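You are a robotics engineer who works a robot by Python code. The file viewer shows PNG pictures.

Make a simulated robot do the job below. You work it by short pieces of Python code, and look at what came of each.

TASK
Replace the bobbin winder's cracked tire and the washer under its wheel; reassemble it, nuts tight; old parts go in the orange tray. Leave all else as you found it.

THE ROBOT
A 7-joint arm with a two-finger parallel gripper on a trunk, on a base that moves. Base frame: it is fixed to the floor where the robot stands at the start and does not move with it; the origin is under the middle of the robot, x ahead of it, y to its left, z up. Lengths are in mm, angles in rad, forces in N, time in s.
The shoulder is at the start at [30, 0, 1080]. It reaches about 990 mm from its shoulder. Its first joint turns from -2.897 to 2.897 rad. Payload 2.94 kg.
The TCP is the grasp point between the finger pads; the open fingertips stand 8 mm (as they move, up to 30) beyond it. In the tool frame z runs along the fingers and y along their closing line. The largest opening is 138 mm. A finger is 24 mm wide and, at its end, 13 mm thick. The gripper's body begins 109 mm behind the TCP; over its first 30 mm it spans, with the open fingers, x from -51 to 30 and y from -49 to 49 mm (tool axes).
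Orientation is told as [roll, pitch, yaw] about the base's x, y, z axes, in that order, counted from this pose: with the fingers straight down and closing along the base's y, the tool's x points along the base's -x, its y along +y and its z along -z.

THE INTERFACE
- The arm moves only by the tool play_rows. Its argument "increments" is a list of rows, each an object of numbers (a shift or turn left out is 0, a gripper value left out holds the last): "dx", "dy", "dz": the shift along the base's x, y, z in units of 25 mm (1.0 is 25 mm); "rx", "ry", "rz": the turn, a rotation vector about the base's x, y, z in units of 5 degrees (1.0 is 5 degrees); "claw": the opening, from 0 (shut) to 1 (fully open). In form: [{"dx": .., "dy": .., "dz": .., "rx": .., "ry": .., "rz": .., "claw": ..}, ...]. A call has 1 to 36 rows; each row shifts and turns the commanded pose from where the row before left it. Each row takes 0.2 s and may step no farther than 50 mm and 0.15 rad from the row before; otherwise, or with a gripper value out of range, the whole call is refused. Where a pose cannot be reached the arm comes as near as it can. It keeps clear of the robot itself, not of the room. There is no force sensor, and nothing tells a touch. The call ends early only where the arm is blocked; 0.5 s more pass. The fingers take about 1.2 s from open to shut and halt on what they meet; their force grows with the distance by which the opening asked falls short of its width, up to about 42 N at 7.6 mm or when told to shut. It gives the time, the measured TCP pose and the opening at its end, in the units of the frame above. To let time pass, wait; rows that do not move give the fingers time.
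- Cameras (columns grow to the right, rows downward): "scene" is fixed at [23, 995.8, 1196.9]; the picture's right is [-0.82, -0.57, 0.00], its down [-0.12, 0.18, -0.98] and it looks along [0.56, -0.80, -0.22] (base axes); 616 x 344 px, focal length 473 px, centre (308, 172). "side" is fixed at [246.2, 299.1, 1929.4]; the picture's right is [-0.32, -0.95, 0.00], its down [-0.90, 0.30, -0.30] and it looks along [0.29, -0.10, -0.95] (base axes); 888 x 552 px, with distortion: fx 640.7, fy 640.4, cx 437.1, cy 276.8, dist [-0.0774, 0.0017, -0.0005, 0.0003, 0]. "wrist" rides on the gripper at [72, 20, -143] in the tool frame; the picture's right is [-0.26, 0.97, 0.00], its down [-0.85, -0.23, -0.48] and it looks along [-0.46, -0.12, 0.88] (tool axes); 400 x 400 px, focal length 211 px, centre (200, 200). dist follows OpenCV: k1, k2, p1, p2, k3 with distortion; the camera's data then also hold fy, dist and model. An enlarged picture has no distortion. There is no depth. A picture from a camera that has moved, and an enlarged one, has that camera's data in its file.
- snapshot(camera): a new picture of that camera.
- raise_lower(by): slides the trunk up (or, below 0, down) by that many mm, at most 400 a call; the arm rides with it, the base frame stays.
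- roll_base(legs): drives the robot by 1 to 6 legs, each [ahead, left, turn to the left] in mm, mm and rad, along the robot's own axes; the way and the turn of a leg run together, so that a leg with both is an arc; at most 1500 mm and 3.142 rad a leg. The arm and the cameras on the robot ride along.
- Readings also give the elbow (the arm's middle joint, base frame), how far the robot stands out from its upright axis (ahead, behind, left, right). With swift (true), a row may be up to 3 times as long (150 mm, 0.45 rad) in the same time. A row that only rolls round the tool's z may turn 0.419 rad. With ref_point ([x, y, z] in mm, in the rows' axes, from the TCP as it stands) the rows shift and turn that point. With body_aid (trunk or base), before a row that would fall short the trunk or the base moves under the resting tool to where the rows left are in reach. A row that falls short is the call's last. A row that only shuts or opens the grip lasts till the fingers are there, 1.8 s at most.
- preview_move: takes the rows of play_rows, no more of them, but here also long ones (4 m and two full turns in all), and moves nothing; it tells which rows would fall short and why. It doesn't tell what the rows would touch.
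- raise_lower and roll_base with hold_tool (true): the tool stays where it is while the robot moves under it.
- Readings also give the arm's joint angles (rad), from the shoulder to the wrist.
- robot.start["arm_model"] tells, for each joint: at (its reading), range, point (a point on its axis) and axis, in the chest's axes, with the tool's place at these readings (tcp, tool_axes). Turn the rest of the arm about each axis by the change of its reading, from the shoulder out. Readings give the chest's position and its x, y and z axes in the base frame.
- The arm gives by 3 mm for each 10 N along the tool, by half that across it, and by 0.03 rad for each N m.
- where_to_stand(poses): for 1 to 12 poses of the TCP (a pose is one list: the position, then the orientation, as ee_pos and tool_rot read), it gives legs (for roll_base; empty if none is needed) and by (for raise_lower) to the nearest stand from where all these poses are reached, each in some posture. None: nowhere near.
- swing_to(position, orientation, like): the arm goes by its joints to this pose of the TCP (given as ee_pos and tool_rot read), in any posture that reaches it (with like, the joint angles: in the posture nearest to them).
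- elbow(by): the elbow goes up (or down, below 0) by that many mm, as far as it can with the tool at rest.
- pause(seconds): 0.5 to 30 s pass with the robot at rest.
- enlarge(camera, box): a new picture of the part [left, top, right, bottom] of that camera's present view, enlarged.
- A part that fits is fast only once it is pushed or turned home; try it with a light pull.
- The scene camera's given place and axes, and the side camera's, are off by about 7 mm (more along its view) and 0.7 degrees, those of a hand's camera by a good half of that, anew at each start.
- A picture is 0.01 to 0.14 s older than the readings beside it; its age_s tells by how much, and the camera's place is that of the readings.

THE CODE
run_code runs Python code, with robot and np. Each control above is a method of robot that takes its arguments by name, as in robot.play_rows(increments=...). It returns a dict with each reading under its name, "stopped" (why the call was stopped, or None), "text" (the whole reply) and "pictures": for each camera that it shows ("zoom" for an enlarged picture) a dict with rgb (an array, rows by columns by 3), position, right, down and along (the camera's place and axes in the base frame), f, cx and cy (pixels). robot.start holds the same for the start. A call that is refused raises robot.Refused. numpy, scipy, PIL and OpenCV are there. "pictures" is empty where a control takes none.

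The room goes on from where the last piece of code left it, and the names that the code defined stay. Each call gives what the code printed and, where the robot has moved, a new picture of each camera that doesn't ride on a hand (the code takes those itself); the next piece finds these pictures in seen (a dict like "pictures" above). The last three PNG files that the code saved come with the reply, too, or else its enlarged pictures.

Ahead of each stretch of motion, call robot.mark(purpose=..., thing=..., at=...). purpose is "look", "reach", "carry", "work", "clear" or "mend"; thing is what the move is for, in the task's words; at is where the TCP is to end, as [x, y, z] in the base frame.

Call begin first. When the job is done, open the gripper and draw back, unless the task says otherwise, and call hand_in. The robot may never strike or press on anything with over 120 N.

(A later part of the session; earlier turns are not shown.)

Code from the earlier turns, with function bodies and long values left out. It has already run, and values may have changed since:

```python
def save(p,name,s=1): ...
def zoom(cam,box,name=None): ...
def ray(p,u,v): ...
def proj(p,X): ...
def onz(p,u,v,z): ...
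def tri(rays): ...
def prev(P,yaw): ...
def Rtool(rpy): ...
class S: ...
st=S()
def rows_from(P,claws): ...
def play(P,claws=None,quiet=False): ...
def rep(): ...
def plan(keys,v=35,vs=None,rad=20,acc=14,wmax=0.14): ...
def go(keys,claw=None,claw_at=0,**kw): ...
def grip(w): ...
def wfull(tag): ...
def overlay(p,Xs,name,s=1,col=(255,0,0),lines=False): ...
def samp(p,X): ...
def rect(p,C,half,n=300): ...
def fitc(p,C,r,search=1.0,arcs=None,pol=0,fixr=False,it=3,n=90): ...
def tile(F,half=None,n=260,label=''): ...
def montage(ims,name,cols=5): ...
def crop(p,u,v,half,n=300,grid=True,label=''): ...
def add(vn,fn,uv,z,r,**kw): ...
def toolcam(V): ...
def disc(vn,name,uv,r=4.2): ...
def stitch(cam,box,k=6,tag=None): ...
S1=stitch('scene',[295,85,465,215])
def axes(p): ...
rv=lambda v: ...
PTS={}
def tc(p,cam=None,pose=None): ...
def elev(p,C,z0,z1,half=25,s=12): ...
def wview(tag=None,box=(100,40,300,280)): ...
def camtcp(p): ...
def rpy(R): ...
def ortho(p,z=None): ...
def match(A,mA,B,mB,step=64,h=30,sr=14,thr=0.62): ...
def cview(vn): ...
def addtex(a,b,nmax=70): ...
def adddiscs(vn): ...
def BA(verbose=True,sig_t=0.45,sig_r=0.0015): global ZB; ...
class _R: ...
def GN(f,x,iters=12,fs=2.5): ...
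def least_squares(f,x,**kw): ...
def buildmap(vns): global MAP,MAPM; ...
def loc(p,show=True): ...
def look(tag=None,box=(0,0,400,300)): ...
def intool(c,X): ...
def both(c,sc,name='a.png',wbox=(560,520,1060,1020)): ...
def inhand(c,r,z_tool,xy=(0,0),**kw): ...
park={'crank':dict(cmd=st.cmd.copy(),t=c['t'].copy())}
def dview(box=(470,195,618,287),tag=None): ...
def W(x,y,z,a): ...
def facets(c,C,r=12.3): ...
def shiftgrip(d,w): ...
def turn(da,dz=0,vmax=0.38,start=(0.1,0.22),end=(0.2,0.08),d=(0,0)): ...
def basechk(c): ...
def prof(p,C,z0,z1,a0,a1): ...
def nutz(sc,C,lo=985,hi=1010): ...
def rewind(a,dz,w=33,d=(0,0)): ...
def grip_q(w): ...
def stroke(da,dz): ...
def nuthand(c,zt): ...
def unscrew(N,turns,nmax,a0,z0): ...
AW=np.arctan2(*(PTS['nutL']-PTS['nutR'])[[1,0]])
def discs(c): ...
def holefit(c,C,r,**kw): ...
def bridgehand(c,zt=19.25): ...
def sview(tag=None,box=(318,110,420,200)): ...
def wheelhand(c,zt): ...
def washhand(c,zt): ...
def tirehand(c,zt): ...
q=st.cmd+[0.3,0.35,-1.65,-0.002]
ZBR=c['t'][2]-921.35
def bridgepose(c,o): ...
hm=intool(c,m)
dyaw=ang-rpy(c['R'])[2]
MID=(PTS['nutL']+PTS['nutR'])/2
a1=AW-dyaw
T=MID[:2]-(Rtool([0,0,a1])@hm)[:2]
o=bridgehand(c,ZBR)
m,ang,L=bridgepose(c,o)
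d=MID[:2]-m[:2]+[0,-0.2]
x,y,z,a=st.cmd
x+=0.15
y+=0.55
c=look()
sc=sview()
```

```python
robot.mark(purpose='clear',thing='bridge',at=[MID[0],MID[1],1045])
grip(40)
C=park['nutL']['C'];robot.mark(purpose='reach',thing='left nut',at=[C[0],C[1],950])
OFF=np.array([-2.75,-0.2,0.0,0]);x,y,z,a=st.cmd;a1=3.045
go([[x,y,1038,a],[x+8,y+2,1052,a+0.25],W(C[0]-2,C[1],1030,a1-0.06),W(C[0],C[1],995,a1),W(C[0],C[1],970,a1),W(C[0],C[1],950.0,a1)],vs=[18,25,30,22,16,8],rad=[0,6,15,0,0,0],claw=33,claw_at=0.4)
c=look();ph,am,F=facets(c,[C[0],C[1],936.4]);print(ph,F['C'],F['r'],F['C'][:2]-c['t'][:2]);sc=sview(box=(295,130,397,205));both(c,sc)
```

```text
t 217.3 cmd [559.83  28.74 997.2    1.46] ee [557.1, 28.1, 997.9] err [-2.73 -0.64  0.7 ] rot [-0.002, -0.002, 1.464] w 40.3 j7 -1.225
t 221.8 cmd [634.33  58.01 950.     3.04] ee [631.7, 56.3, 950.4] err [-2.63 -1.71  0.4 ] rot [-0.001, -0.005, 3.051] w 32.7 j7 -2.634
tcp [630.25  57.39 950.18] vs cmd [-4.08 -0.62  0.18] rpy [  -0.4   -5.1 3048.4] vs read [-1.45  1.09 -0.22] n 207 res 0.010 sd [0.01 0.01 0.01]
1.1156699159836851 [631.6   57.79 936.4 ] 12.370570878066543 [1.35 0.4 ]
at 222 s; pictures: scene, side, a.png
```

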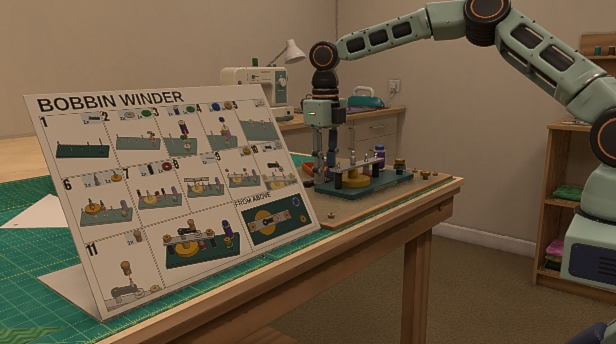

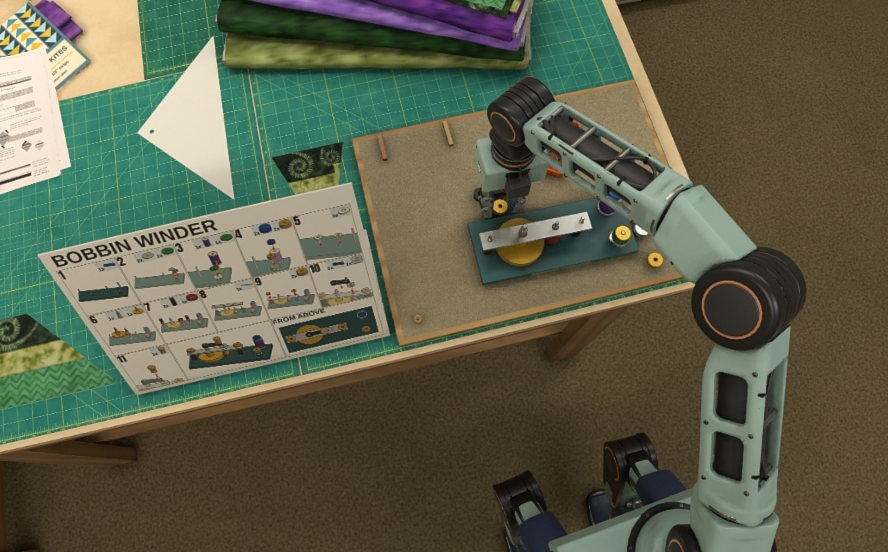

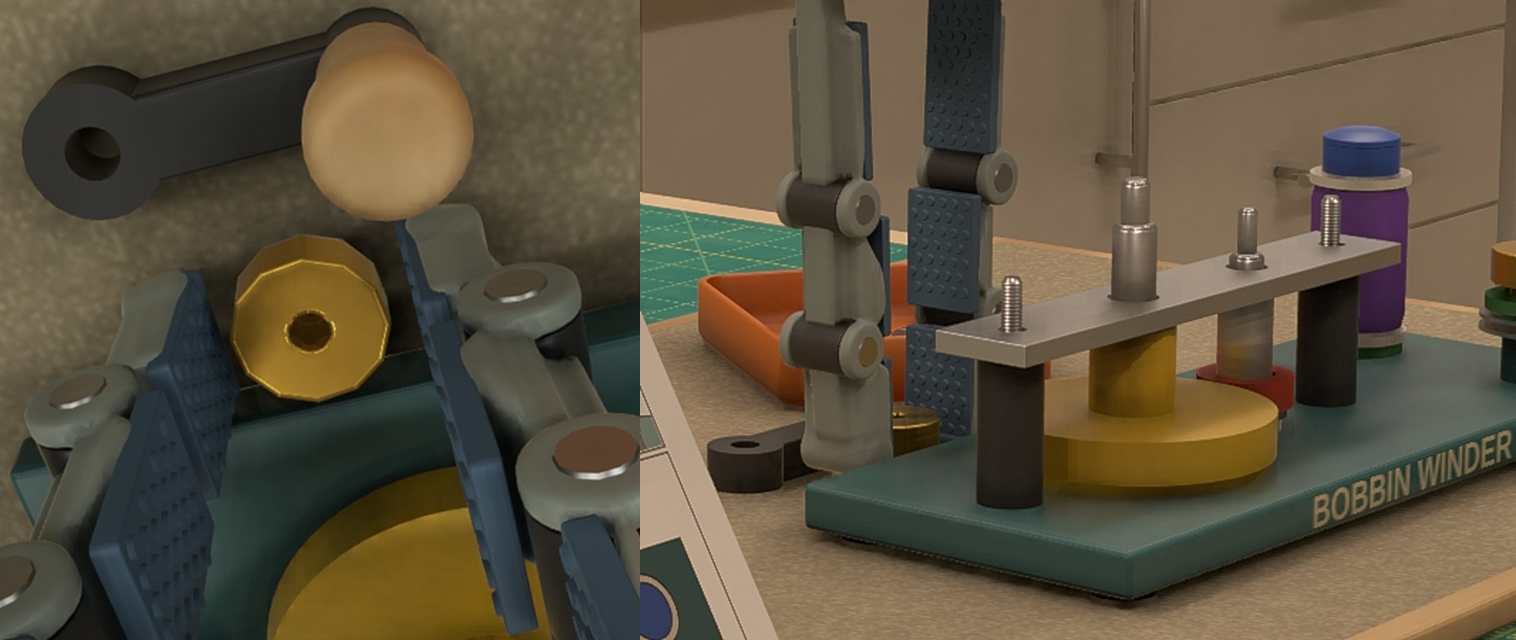

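```python
CN=F['C'].copy()
play([st.cmd+[1.0,0.3,0,0]])
c=look();d=CN[:2]-c['t'][:2];print(d)
shiftgrip([d[0]*0.8,d[1]*0.8,0],0)
c=look();ZNT=c['t'][2]-936.4;F,F2=nuthand(c,ZNT);print(ZNT,facets(c,F2['C'])[0],np.degrees(rpy(c['R'])[2])%30)
h=intool(c,F2['C']);N=PTS['nutL'];a1=np.radians(164.0);T=N[:2]-(Rtool([0,0,a1])@h)[:2]
robot.mark(purpose='carry',thing='left nut',at=[N[0],N[1],1010])
OFF=np.array([-3.2,-0.2,-0.1,0]);x,y,z,a=st.cmd
go([[x,y,972,a],[x-3,y+6,1036,a-0.02],W(T[0]+3,T[1]-1,1040,a1+0.01),W(T[0],T[1],1032,a1),W(T[0],T[1],994.8+14+ZNT,a1)],vs=[10,28,30,12,6],rad=[0,22,6,3,0])
c=look();F,F2=nuthand(c,ZNT);print(N[:2]-F2['C'][:2]);sc=sview();both(c,sc);elev(sc,N,972,1015,22,14).save('b.png')
```

```text
t 222.3 cmd [635.33  58.31 950.     3.04] ee [631.9, 57.4, 950.3] err [-3.43 -0.91  0.3 ] rot [-0.001, -0.005, 3.051] w 32.7 j7 -2.634
tcp [631.31  58.   949.96] vs cmd [-4.02 -0.31 -0.04] rpy [  -1.    -4.7 3048.3] vs read [-0.59  0.6  -0.34] n 210 res 0.011 sd [0.01 0.01 0.01]
[ 0.29 -0.2 ]
t 223.2 cmd [635.56  58.15 950.     3.04] ee [631.9, 57.2, 950.2] err [-3.66 -0.95  0.2 ] rot [-0.001, -0.005, 3.051] w 24.3 j7 -2.634
tcp [631.26  57.88 949.77] vs cmd [-4.3  -0.27 -0.23] rpy [  -0.5   -5.  3048.4] vs read [-0.64  0.68 -0.43] n 218 res 0.010 sd [0.01 0.01 0.01]
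hole [ 0.47  0.05 13.37] r 3.61 rim [ 0.2   0.04 13.37] r 12.53
13.371414780992154 2.2532724510344164 24.659174351413384
t 225.6 cmd [ 567.9   104.63 1022.27    2.86] ee [565.6, 103.6, 1022.4] err [-2.3  -1.03  0.13] rot [-0.001, -0.002, 2.867] w 24.3 j7 -2.377
tcp [ 564.05  104.15 1021.75] vs cmd [-3.85 -0.48 -0.52] rpy [   0.3   -1.9 2868.4] vs read [-1.55  0.55 -0.65] n 237 res 0.011 sd [0.01 0.01 0.01]
hole [ 0.5   0.06 13.37] r 3.60 rim [ 0.53  0.03 13.37] r 12.31
[0.35 0.35]
at 226 s; pictures: scene, side, a.png, b.png
```

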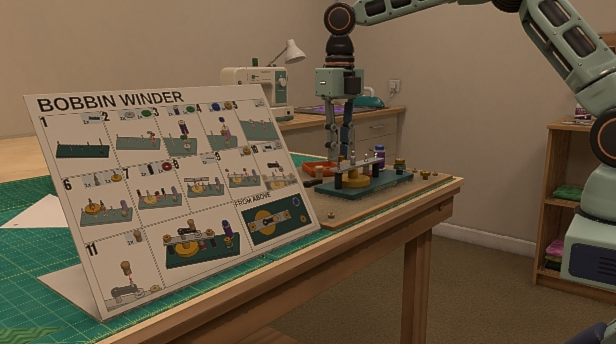

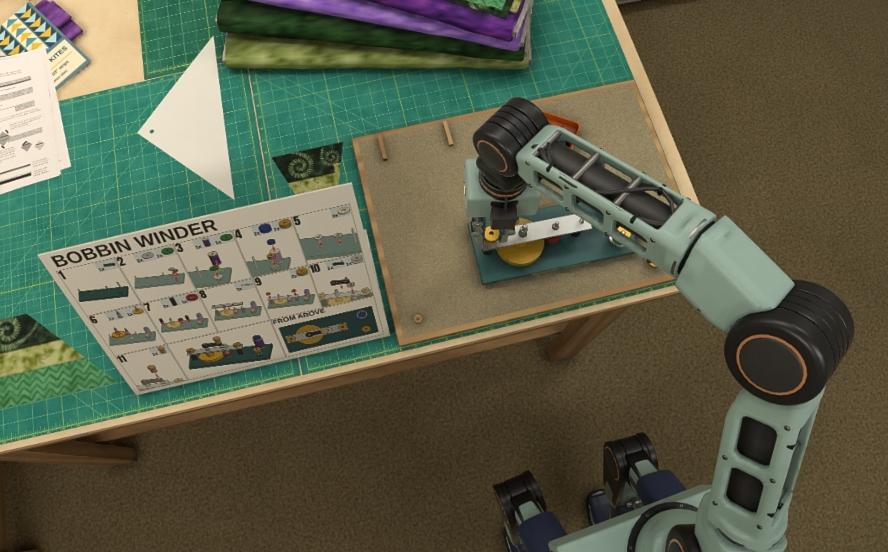

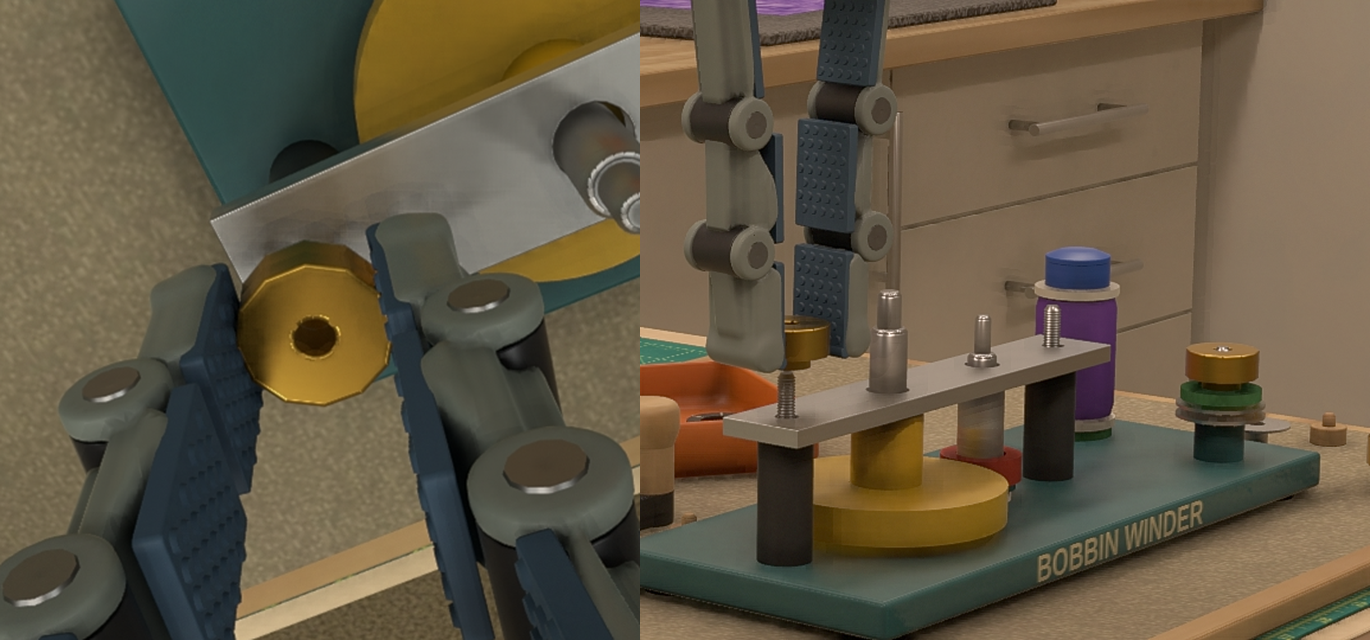

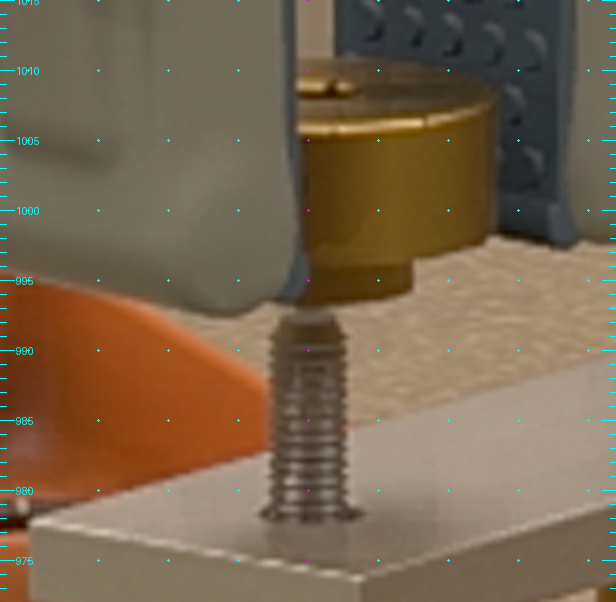

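```python
x,y,z,a=st.cmd;x+=0.35;y+=0.3
play([[x,y,z-1,a],[x,y,z-2.8,a],[x,y,z-5.5,a],[x,y,z-8.5,a],[x,y,z-11.3,a],[x,y,1009.3,a],[x,y,1008.2,a]])
c=look();F,F2=nuthand(c,ZNT);print(N[:2]-F2['C'][:2],'rise by hand',c['t'][2]-ZNT-992.2);sc=sview();print('rise',nutz(sc,N,987,1003)-988.85);both(c,sc);elev(sc,N,972,1005,22,14).save('b.png')
```

```text
t 227.3 cmd [ 568.25  104.93 1008.2     2.86] ee [566.1, 103.4, 1010.6] err [-2.15 -1.53  2.4 ] rot [0.001, -0.002, 2.869] w 24.3 j7 -2.37
tcp [ 564.59  104.46 1009.6 ] vs cmd [-3.66 -0.46  1.4 ] rpy [   0.6   -2.  2868.7] vs read [-1.51  1.06 -1.  ] n 226 res 0.011 sd [0.01 0.01 0.01]
hole [ 0.32  0.03 13.37] r 3.41 rim [ 0.57 -0.   13.37] r 12.31
[-0.22  0.01] rise by hand 4.033096001646072
rise 3.949999999994702
at 227 s; pictures: scene, side, a.png, b.png
```

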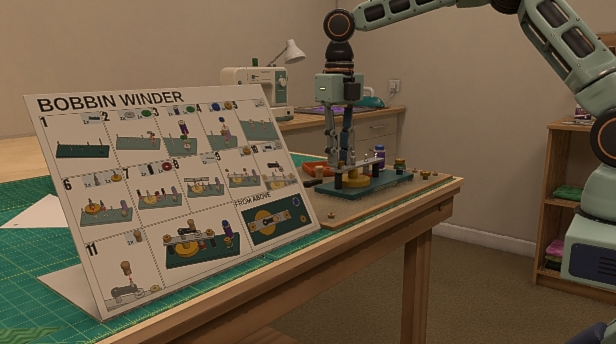

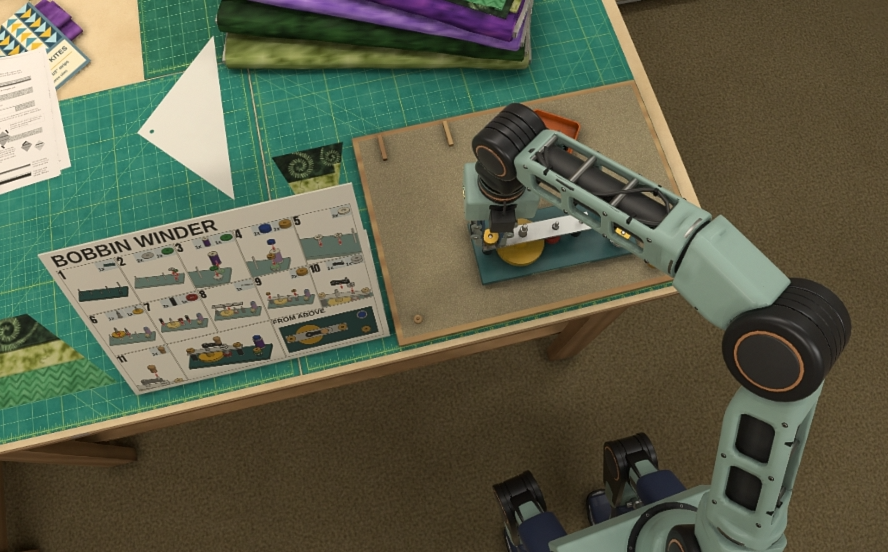

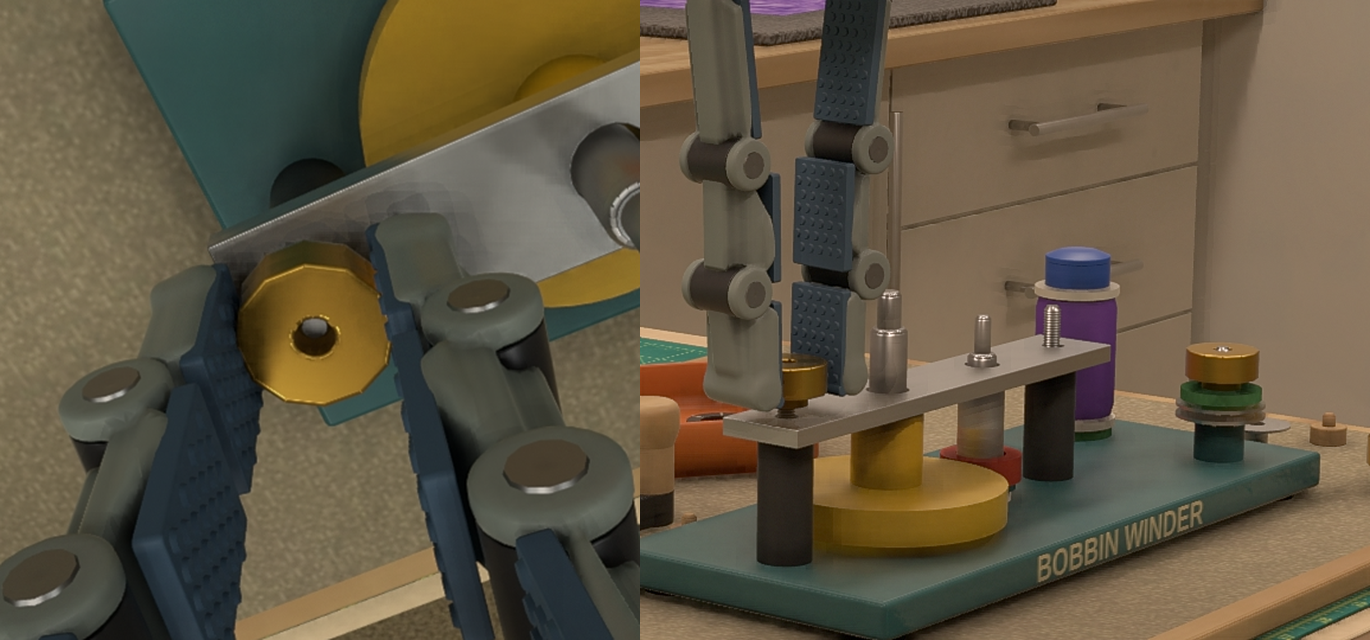

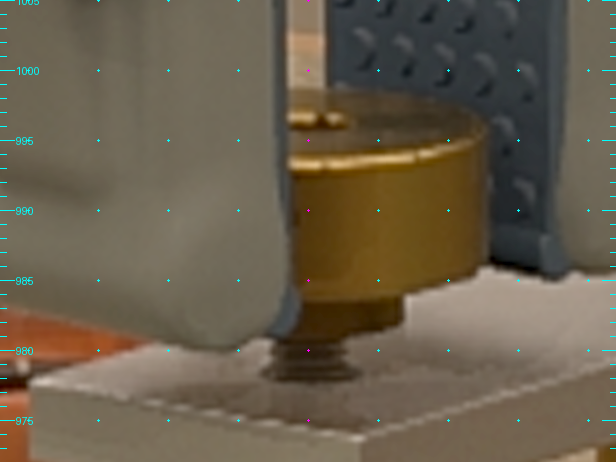

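```python
robot.mark(purpose='work',thing='left nut',at=[N[0],N[1],1006])
Pn=[st.cmd+[0.1,0,-0.1,-0.06],st.cmd+[0.2,0,-0.2,-0.18],st.cmd+[0.25,0,-0.3,-0.32]];old=st.cmd.copy();st.cmd=Pn[-1];Pn+=turn(np.radians(-160)-Pn[-1][3],start=(0.22,0.3),vmax=0.36,end=(0.24,0.1));st.cmd=old
play(Pn)
c=look();sc=sview();print('rise by hand',c['t'][2]-ZNT-992.2,intool(c,N));F,F2=nuthand(c,ZNT);print(facets(c,F2['C'])[0],np.degrees(rpy(c['R'])[2])%30,st.last['joint angles']);basechk(c);both(c,sc)
```

```text
t 231.7 cmd [ 568.5   104.93 1007.9    -2.79] ee [564.7, 104.1, 1009.4] err [-3.8  -0.83  1.5 ] rot [0.006, 0.001, -2.795] w 24.3 j7 2.845
tcp [ 564.47  104.26 1008.71] vs cmd [-4.03 -0.67  0.81] rpy [    2.2     1.7 -2794.6] vs read [-0.23  0.16 -0.69] n 238 res 0.011 sd [0.01 0.01 0.01]
rise by hand 3.137260027801517 [ 0.39  0.04 16.2 ]
hole [ 0.35  0.01 13.37] r 3.36 rim [ 0.61  0.06 13.37] r 12.27
27.53345048288839 19.883183451829325 [-0.456, 0.541, -0.386, 1.428, 0.206, 1.211, 2.845]
nutL [0.   0.02 0.  ] r 2.04 e 0.00
nutT [-0.64 -0.94  0.  ] r 2.27 e 0.12
nutR [ 0.04 -0.08  0.  ] r 2.02 e 0.00
at 232 s; pictures: scene, side, a.png
```

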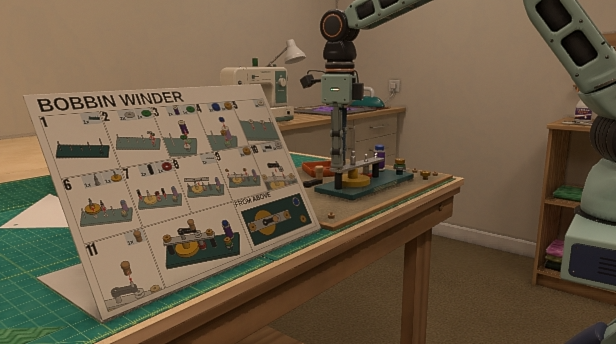

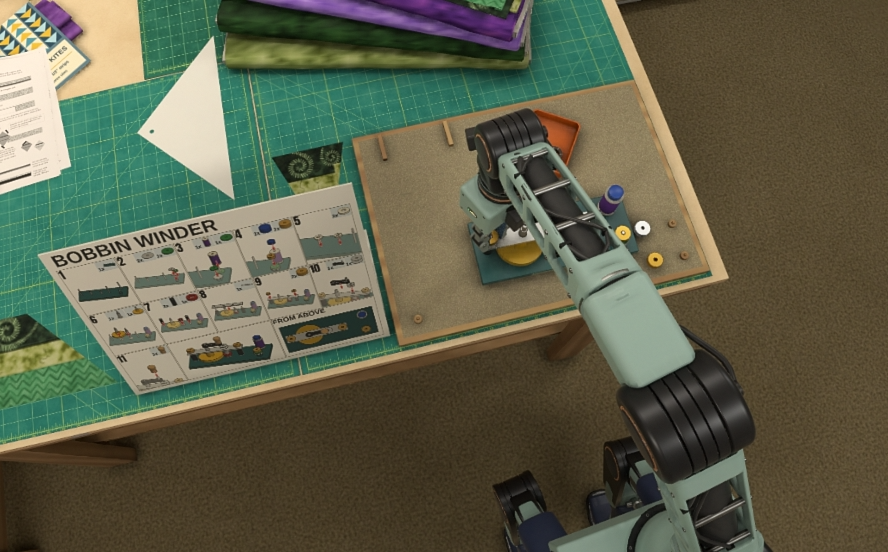

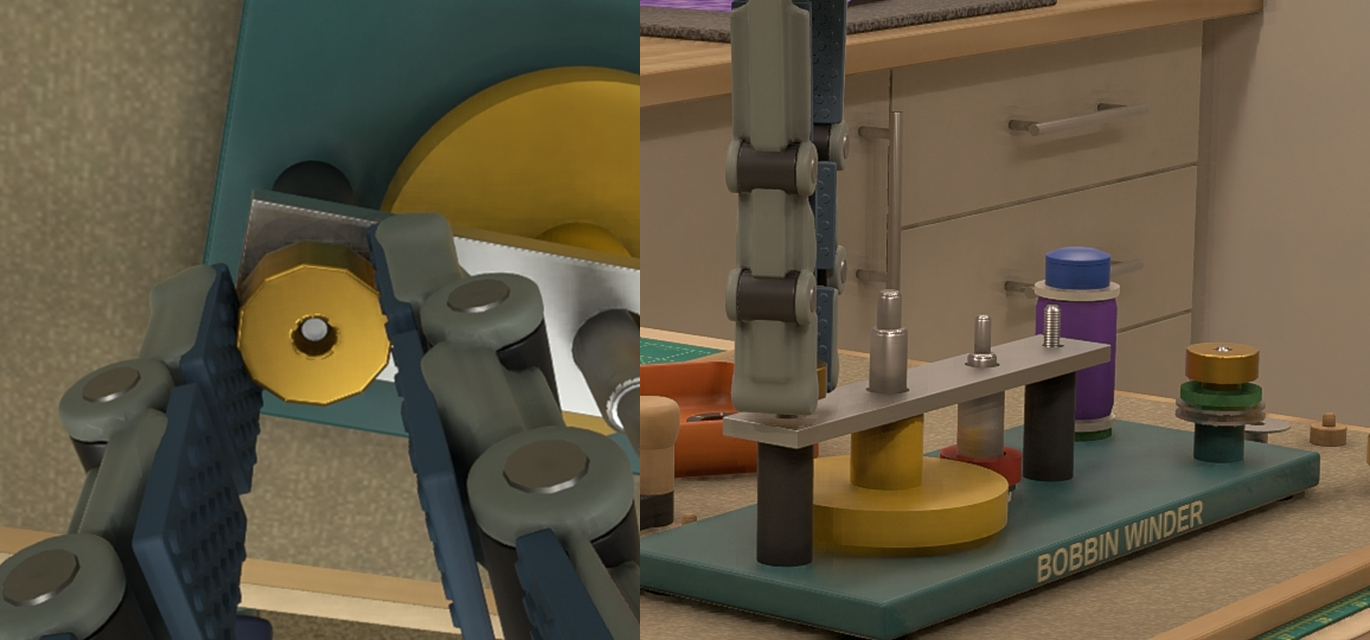

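```python
def screw(N,rise,a0,da,z0):
    rewind(np.radians(a0),1006.1+rise-st.cmd[2])
    c=look();sc=sview();r0=nutz(sc,N,987,1003)-z0;ph=facets(c,[N[0],N[1],992.2+rise])[0];d=N[:2]-c['t'][:2]
    print('  open: rise %.2f phase %.1f off'%(r0,ph),d)
    if np.abs(d).max()>0.35: shiftgrip([d[0]*0.7,d[1]*0.7,0],0)
    else: grip_q(0)
    stroke(np.radians(-da),-da/360-0.1)
    return rise-da/360
rise=3.1
for i in range(3):
    rise=screw(N,rise,147.5,300,988.85)
c=look();sc=sview();print(rise,intool(c,N),facets(c,[N[0],N[1],992.2+rise])[0]);basechk(c);both(c,sc)
```

```text
tcp [ 564.76  104.52 1009.05] vs cmd [-3.74 -0.41 -0.15] rpy [  -0.7    1.5 2578.1] vs read [-1.94 -0.38 -0.35] n 225 res 0.010 sd [0.01 0.01 0.01]
  open: rise 3.30 phase 27.3 off [ 0.12 -0.19]
t 240.2 cmd [ 568.5   104.93 1008.27   -2.66] ee [565.6, 103.9, 1008.8] err [-2.9  -1.03  0.53] rot [0.0, 0.002, -2.661] w 24.6 j7 2.709
tcp [ 564.69  104.82 1008.28] vs cmd [-3.82 -0.11 -0.08] rpy [   0.7    4.  2579.6] vs read [-1.11  0.62 -1.02] n 233 res 0.010 sd [0.01 0.01 0.01]
  open: rise 2.40 phase 26.1 off [ 0.2  -0.49]
t 245.2 cmd [ 568.65  104.58 1008.37    2.57] ee [565.8, 103.9, 1009.2] err [-2.85 -0.68  0.83] rot [0.0, 0.004, 2.578] w 26.1 j7 -2.101
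t 248.8 cmd [ 568.65  104.58 1007.43   -2.66] ee [565.9, 103.9, 1008.4] err [-2.75 -0.68  0.97] rot [-0.002, 0.0, -2.661] w 26.1 j7 2.705
tcp [ 564.63  104.23 1007.58] vs cmd [-4.02 -0.35  0.05] rpy [   0.6    3.  2581.6] vs read [-1.27 -0.47  0.08] n 230 res 0.009 sd [0.01 0.01 0.01]
  open: rise 1.55 phase 26.2 off [0.26 0.1 ]
t 257.4 cmd [ 568.65  104.58 1006.6    -2.66] ee [567.4, 103.1, 1007.1] err [-1.25 -1.48  0.5 ] rot [-0.002, 0.001, -2.658] w 24.0 j7 2.7
tcp [ 565.02  104.35 1006.62] vs cmd [-3.62 -0.23  0.02] rpy [   -1.9     2.5 -2657.4] vs read [-2.38  1.25 -0.48] n 244 res 0.010 sd [0.01 0.01 0.01]
0.5999999999999998 [-0.16 -0.01 14.11] 5.361243666577338
nutL [ 0.03 -0.02  0.  ] r 2.06 e 0.00
nutT [-0.61 -1.    0.  ] r 2.26 e 0.11
nutR [ 0.05 -0.07  0.  ] r 2.06 e 0.01
at 257 s; pictures: scene, side, a.png
```

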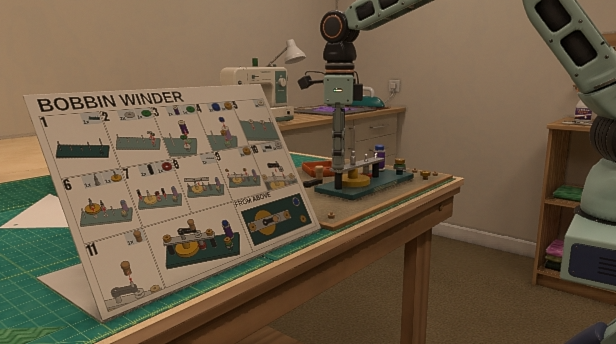

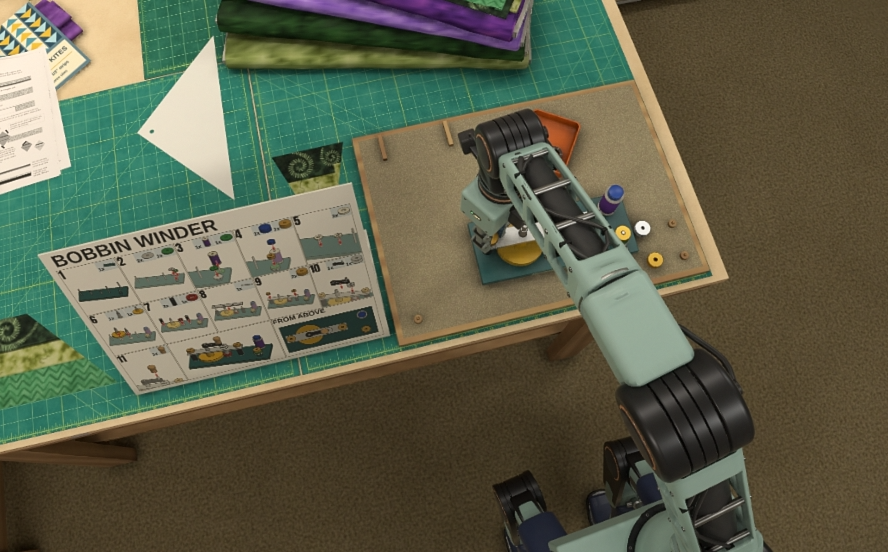

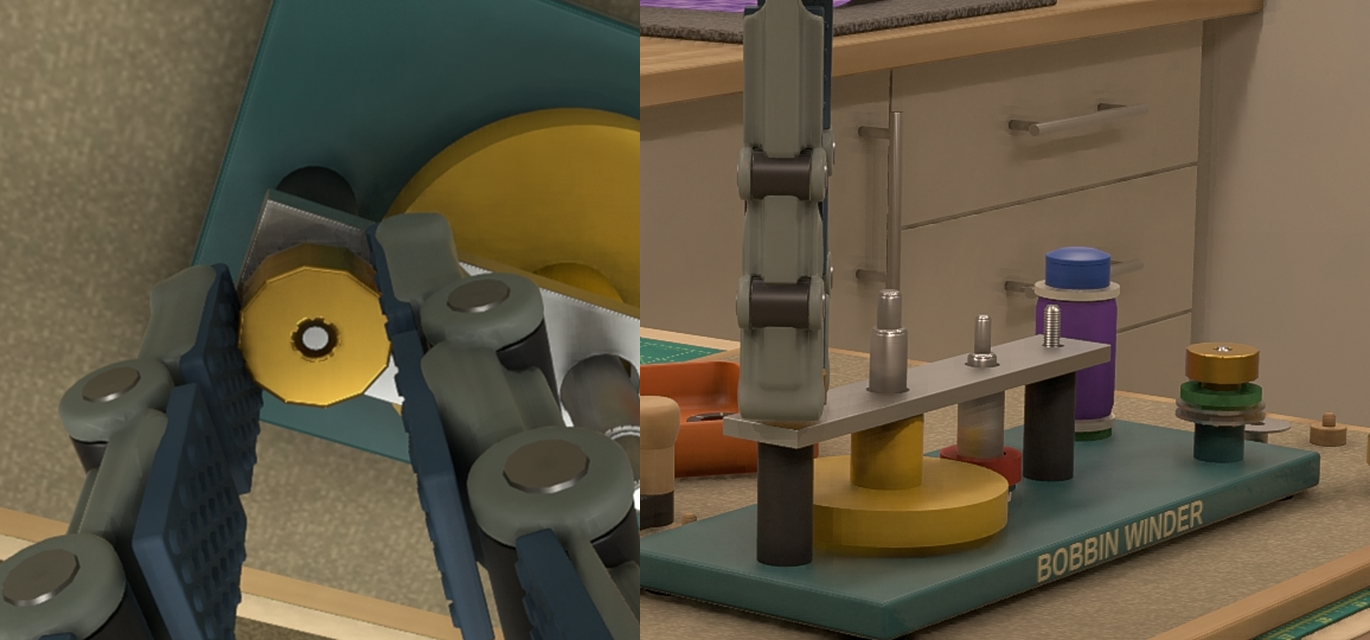

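```python
rewind(np.radians(155.4),1006.5-st.cmd[2])
c=look();sc=sview();ph=facets(c,[N[0],N[1],992.8])[0];d=N[:2]-c['t'][:2];print('rise %.2f phase %.1f'%(nutz(sc,N,987,1003)-988.85,ph),d)
if np.abs(d).max()>0.35: shiftgrip([d[0]*0.7,d[1]*0.7,0],0)
else: grip(0)
def nutstate(N):
    c=look();ph=facets(c,[N[0],N[1],992.3])[0];yw=rpy(c['R'])[2];lag=(yw-st.cmd[3]+np.pi)%(2*np.pi)-np.pi
    print('   yaw %.1f lag %.1f mrad nut phase %.1f, against the hand %.1f'%(np.degrees(st.cmd[3]),lag*1000,ph,(ph-np.degrees(yw)+15)%30-15),'w',st.last['gripper_width']);return c,ph,lag
c,ph,lag=nutstate(N)
stroke(np.radians(-200),-0.6)
c,ph,lag=nutstate(N);basechk(c);sc=sview();print('rise %.2f'%(nutz(sc,N,987,1003)-988.85));both(c,sc);elev(sc,N,972,998,22,18).save('b.png')
```

```text
tcp [ 564.83  104.11 1005.91] vs cmd [-3.81 -0.47 -0.59] rpy [  -2.8    3.  2717.2] vs read [-0.77 -0.49  0.41] n 229 res 0.011 sd [0.01 0.01 0.01]
rise 0.70 phase 5.2 [0.06 0.22]
t 262.3 cmd [ 568.65  104.58 1006.5     2.71] ee [565.7, 104.7, 1005.6] err [-2.95  0.12 -0.9 ] rot [-0.003, 0.003, 2.718] w 24.9 j7 -2.236
tcp [ 564.98  104.25 1006.06] vs cmd [-3.67 -0.33 -0.44] rpy [  -3.4    3.2 2717.9] vs read [-0.72 -0.45  0.46] n 227 res 0.011 sd [0.01 0.01 0.01]
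   yaw 155.4 lag 5.7 mrad nut phase 5.3, against the hand -0.4 w 24.9
t 265.3 cmd [ 568.65  104.58 1005.9    -0.78] ee [565.2, 105.1, 1005.0] err [-3.45  0.52 -0.9 ] rot [-0.001, 0.001, -0.775] w 24.5 j7 0.963
tcp [ 565.2   104.06 1005.44] vs cmd [-3.44 -0.52 -0.46] rpy [  -1.3   -0.  -773.7] vs read [ 0.   -1.04  0.44] n 373 res 0.010 sd [0.01 0.01 0.01]
   yaw -44.6 lag 4.7 mrad nut phase 10.3, against the hand -5.4 w 24.5
nutL [ 0.08 -0.03  0.  ] r 2.07 e 0.00
rise 0.20
at 265 s; pictures: scene, side, a.png, b.png
```

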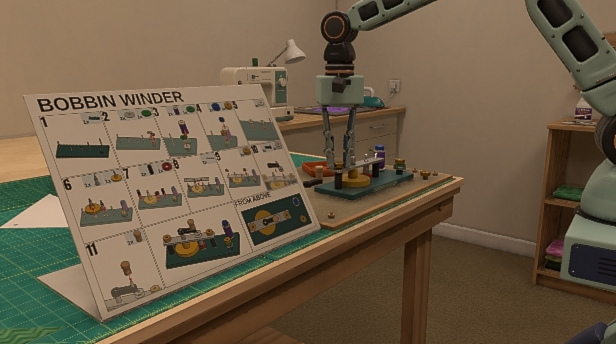

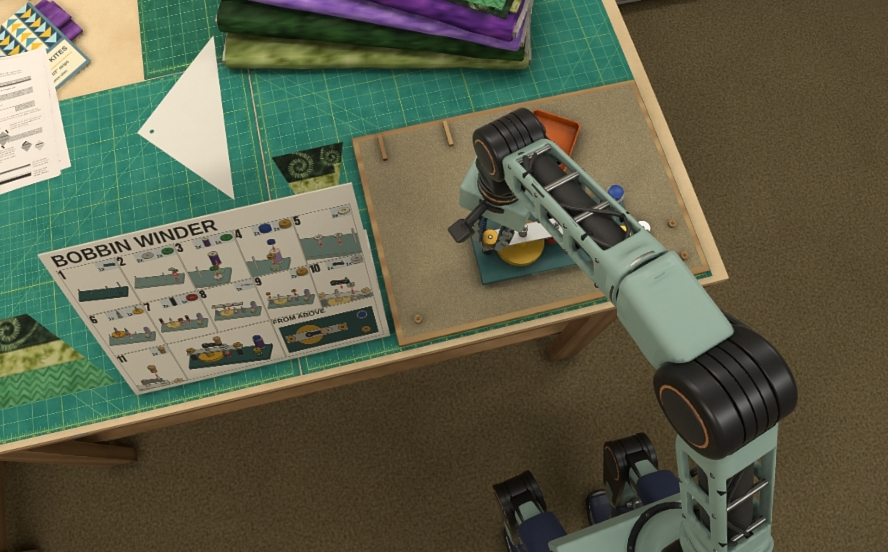

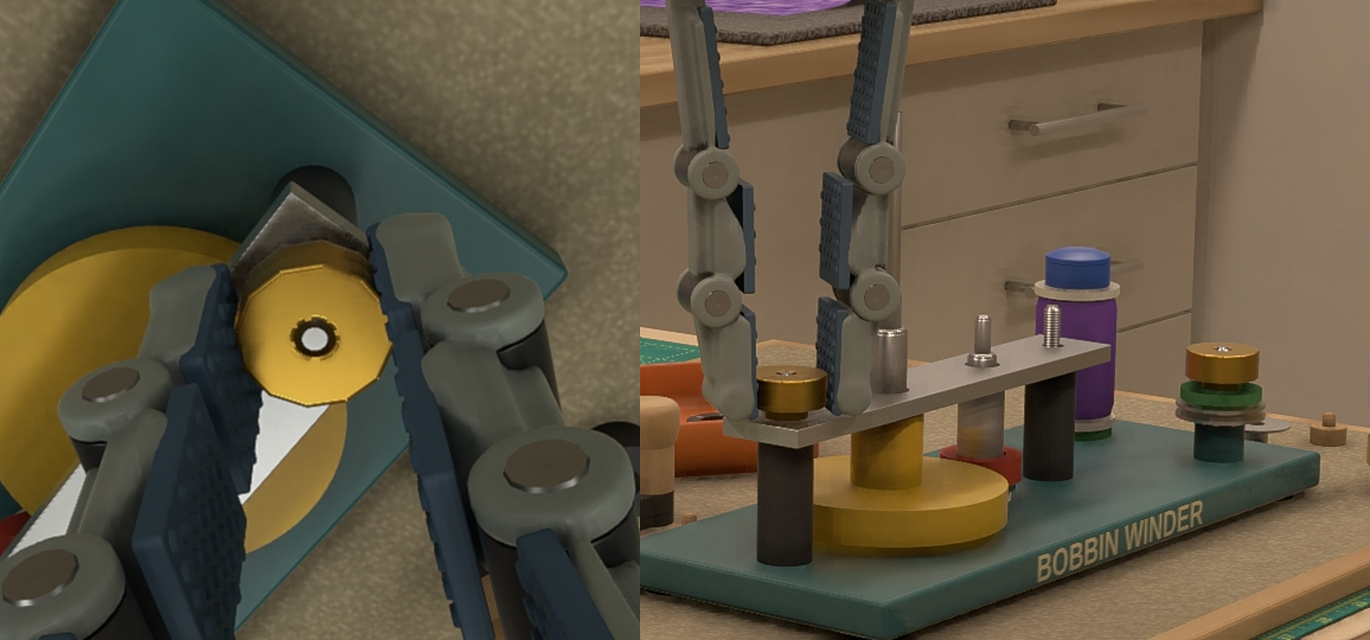

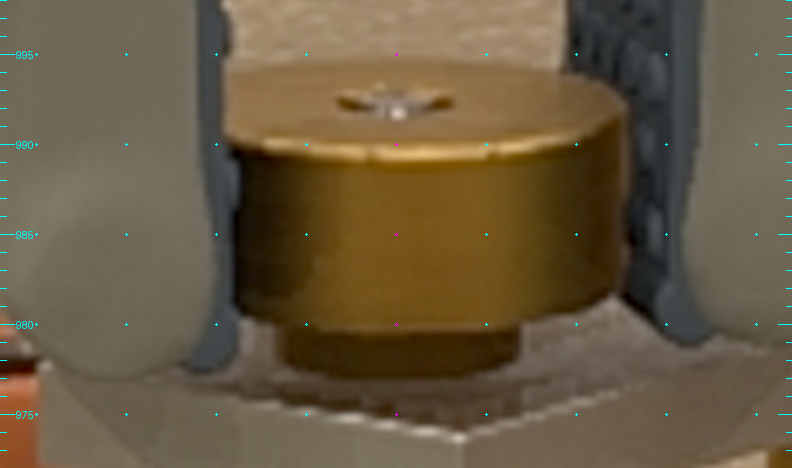

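```python
def snug(N,step=14,nmax=6,lag0=0.0):
    c,ph0,lag=nutstate(N)
    for i in range(nmax):
        play(turn(np.radians(-step)),quiet=True)
        c,ph,lag=nutstate(N);moved=(ph0-ph+5)%30-5;ph0=ph;print('   nut moved %.1f'%moved)
        if moved<step*0.5 or lag-lag0>0.02: break
    return c
c=snug(N,14,6,0.004);basechk(c);sc=sview();print('rise %.2f'%(nutz(sc,N,987,1003)-988.85));both(c,sc)
```

```text
tcp [ 565.2   104.06 1005.44] vs cmd [-3.44 -0.52 -0.46] rpy [  -1.3   -0.  -773.7] vs read [ 0.   -1.04  0.44] n 374 res 0.010 sd [0.01 0.01 0.01]
   yaw -44.6 lag 4.7 mrad nut phase 10.3, against the hand -5.4 w 24.5
tcp [ 565.14  103.99 1005.4 ] vs cmd [-3.51 -0.59 -0.5 ] rpy [   -0.8     0.6 -1022.4] vs read [-0.06 -1.11  0.4 ] n 379 res 0.009 sd [0.01 0.01 0.01]
   yaw -58.6 lag 0.4 mrad nut phase 25.6, against the hand -5.8 w 24.5
   nut moved 14.7
tcp [ 565.04  103.94 1005.37] vs cmd [-3.61 -0.64 -0.53] rpy [    0.3     0.8 -1264. ] vs read [-0.26 -1.16  0.37] n 323 res 0.008 sd [0.01 0.01 0.01]
   yaw -72.6 lag 3.1 mrad nut phase 12.3, against the hand -5.3 w 24.5
   nut moved 13.3
tcp [ 564.96  103.94 1005.36] vs cmd [-3.69 -0.65 -0.54] rpy [    0.1     0.7 -1493.4] vs read [-0.44  1.04 -0.84] n 306 res 0.010 sd [0.01 0.01 0.01]
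   yaw -86.6 lag 18.1 mrad nut phase 27.9, against the hand -6.5 w 24.5
   nut moved 14.4
tcp [ 564.88  103.97 1005.35] vs cmd [-3.76 -0.62 -0.55] rpy [   -0.2     0.1 -1735.2] vs read [-0.62  1.07 -0.75] n 347 res 0.010 sd [0.01 0.   0.01]
   yaw -100.6 lag 20.6 mrad nut phase 15.3, against the hand -5.2 w 24.5
   nut moved 12.6
tcp [ 564.67  103.68 1005.48] vs cmd [-3.98 -0.91 -0.42] rpy [   -0.4     0.5 -1985. ] vs read [-0.73  1.18 -0.82] n 353 res 0.009 sd [0.01 0.   0.01]
   yaw -114.6 lag 15.2 mrad nut phase 8.2, against the hand 1.9 w 25.1
   nut moved 7.1
tcp [ 564.74  103.99 1005.68] vs cmd [-3.91 -0.59 -0.22] rpy [   -2.2    -0.4 -2234. ] vs read [-0.86  1.19 -0.82] n 290 res 0.009 sd [0.01 0.01 0.01]
   yaw -128.6 lag 10.5 mrad nut phase 7.5, against the hand -14.5 w 25.9
   nut moved 0.7
nutL [ 0.07 -0.03  0.  ] r 2.05 e 0.00
nutR [0.18 0.   0.  ] r 1.97 e 0.08
rise 3.85
at 271 s; pictures: scene, side, a.png
```

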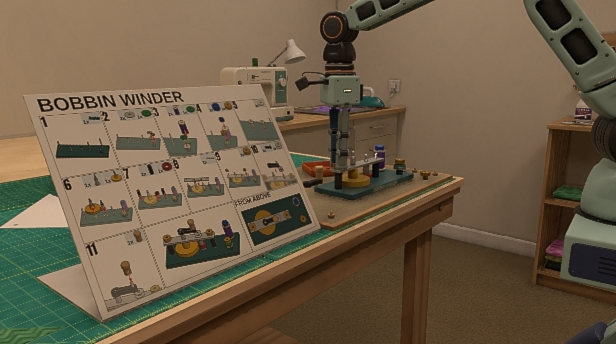

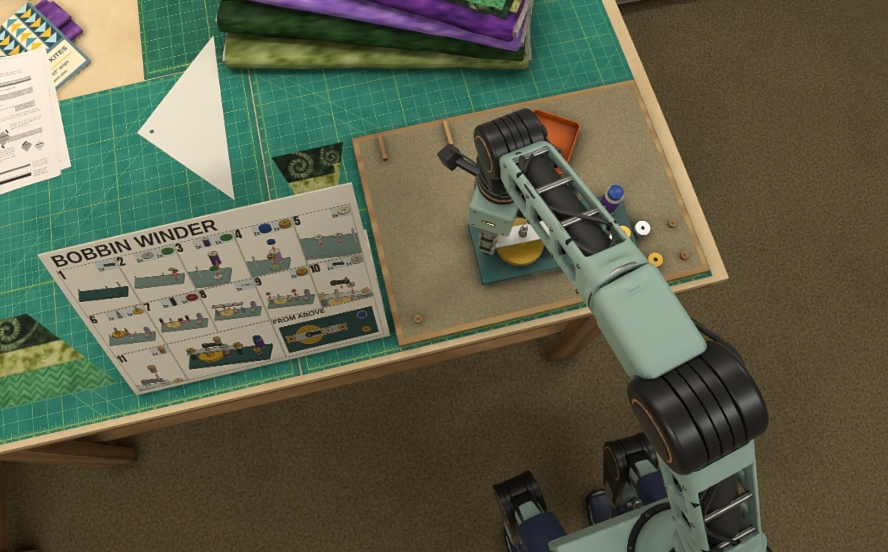

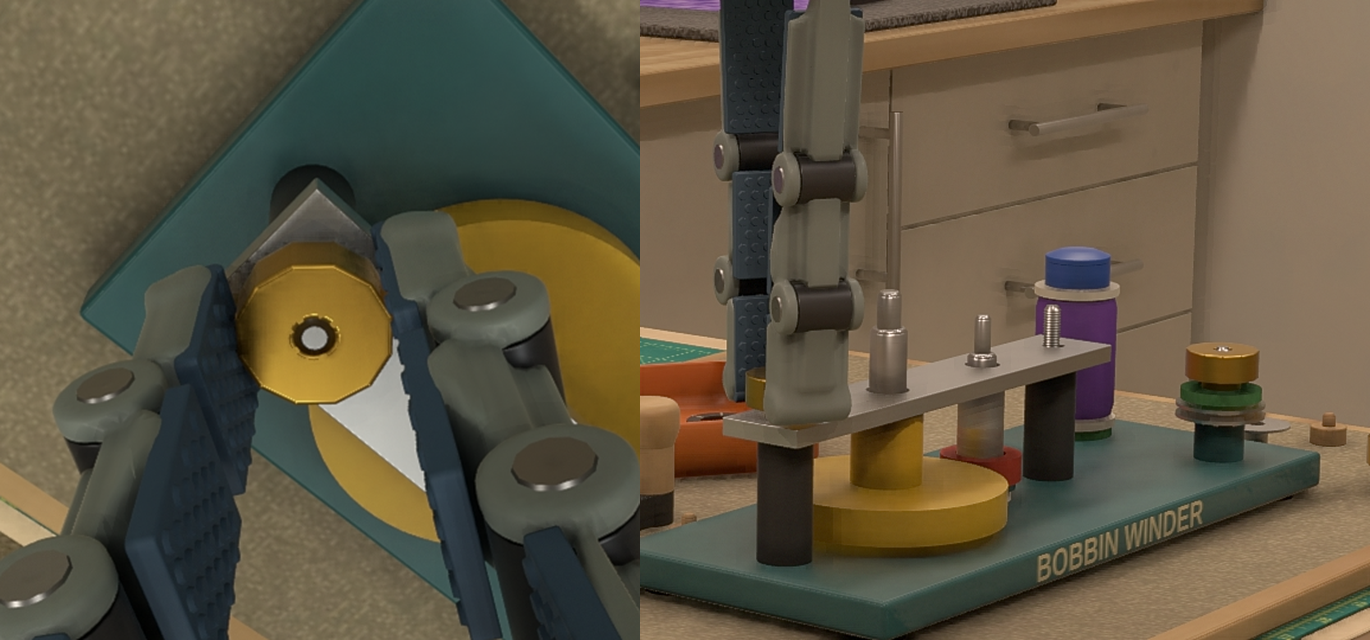

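```python
robot.mark(purpose='clear',thing='left nut',at=[N[0],N[1],1045])
grip(34);c=look();print('phase',facets(c,[N[0],N[1],992.3])[0])
C=park['nutR']['C'];robot.mark(purpose='reach',thing='right nut',at=[C[0],C[1],950])
OFF=np.array([-2.8,0.0,0.3,0]);x,y,z,a=st.cmd;a1=np.radians(5.7)
go([[x,y,1025,a],[x-12,y-10,1052,a+0.2],W(C[0]+8,C[1]+20,1030,a1-0.2),W(C[0],C[1],990,a1),W(C[0],C[1],968,a1),W(C[0],C[1],949.8,a1)],vs=[16,28,38,25,16,8],rad=[0,12,20,0,0,0])
c=look(box=(0,0,400,400));ph,am,F=facets(c,[C[0],C[1],936.2]);print(ph,F['C'],F['r'],F['C'][:2]-c['t'][:2]);sc=sview();print('left nut rise',nutz(sc,PTS['nutL'],987,1003)-988.85);both(c,sc)
montage([elev(sc,PTS['nutL'],972,998,22,18),elev(tc(S1),PTS['nutL'],972,998,22,18)],'b.png')
```

```text
t 272.6 cmd [ 568.65  104.58 1005.9    -2.24] ee [565.6, 103.7, 1005.2] err [-3.05 -0.88 -0.7 ] rot [-0.001, 0.002, -2.247] w 33.5 j7 2.33
tcp [ 564.46  103.34 1005.19] vs cmd [-4.18 -1.24 -0.71] rpy [   -1.6     0.1 -2243.6] vs read [-1.14 -0.36 -0.01] n 289 res 0.009 sd [0.01 0.01 0.01]
phase 8.351692768857225
t 277.7 cmd [ 463.2  -154.48  949.5     0.1 ] ee [460.2, -155.1, 949.4] err [-3.   -0.62 -0.1 ] rot [0.002, -0.003, 0.1] w 33.5 j7 -0.478
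tcp [ 459.95 -154.95  948.61] vs cmd [-3.25 -0.47 -0.89] rpy [  2.7  -1.2 102.3] vs read [-0.25  0.15 -0.79] n 148 res 0.011 sd [0.01 0.01 0.02]
6.206390777180282 [ 460.43 -154.48  936.2 ] 12.234207060573972 [0.48 0.47]
left nut rise 0.04999999999824922
at 278 s; pictures: scene, side, a.png, b.png
```

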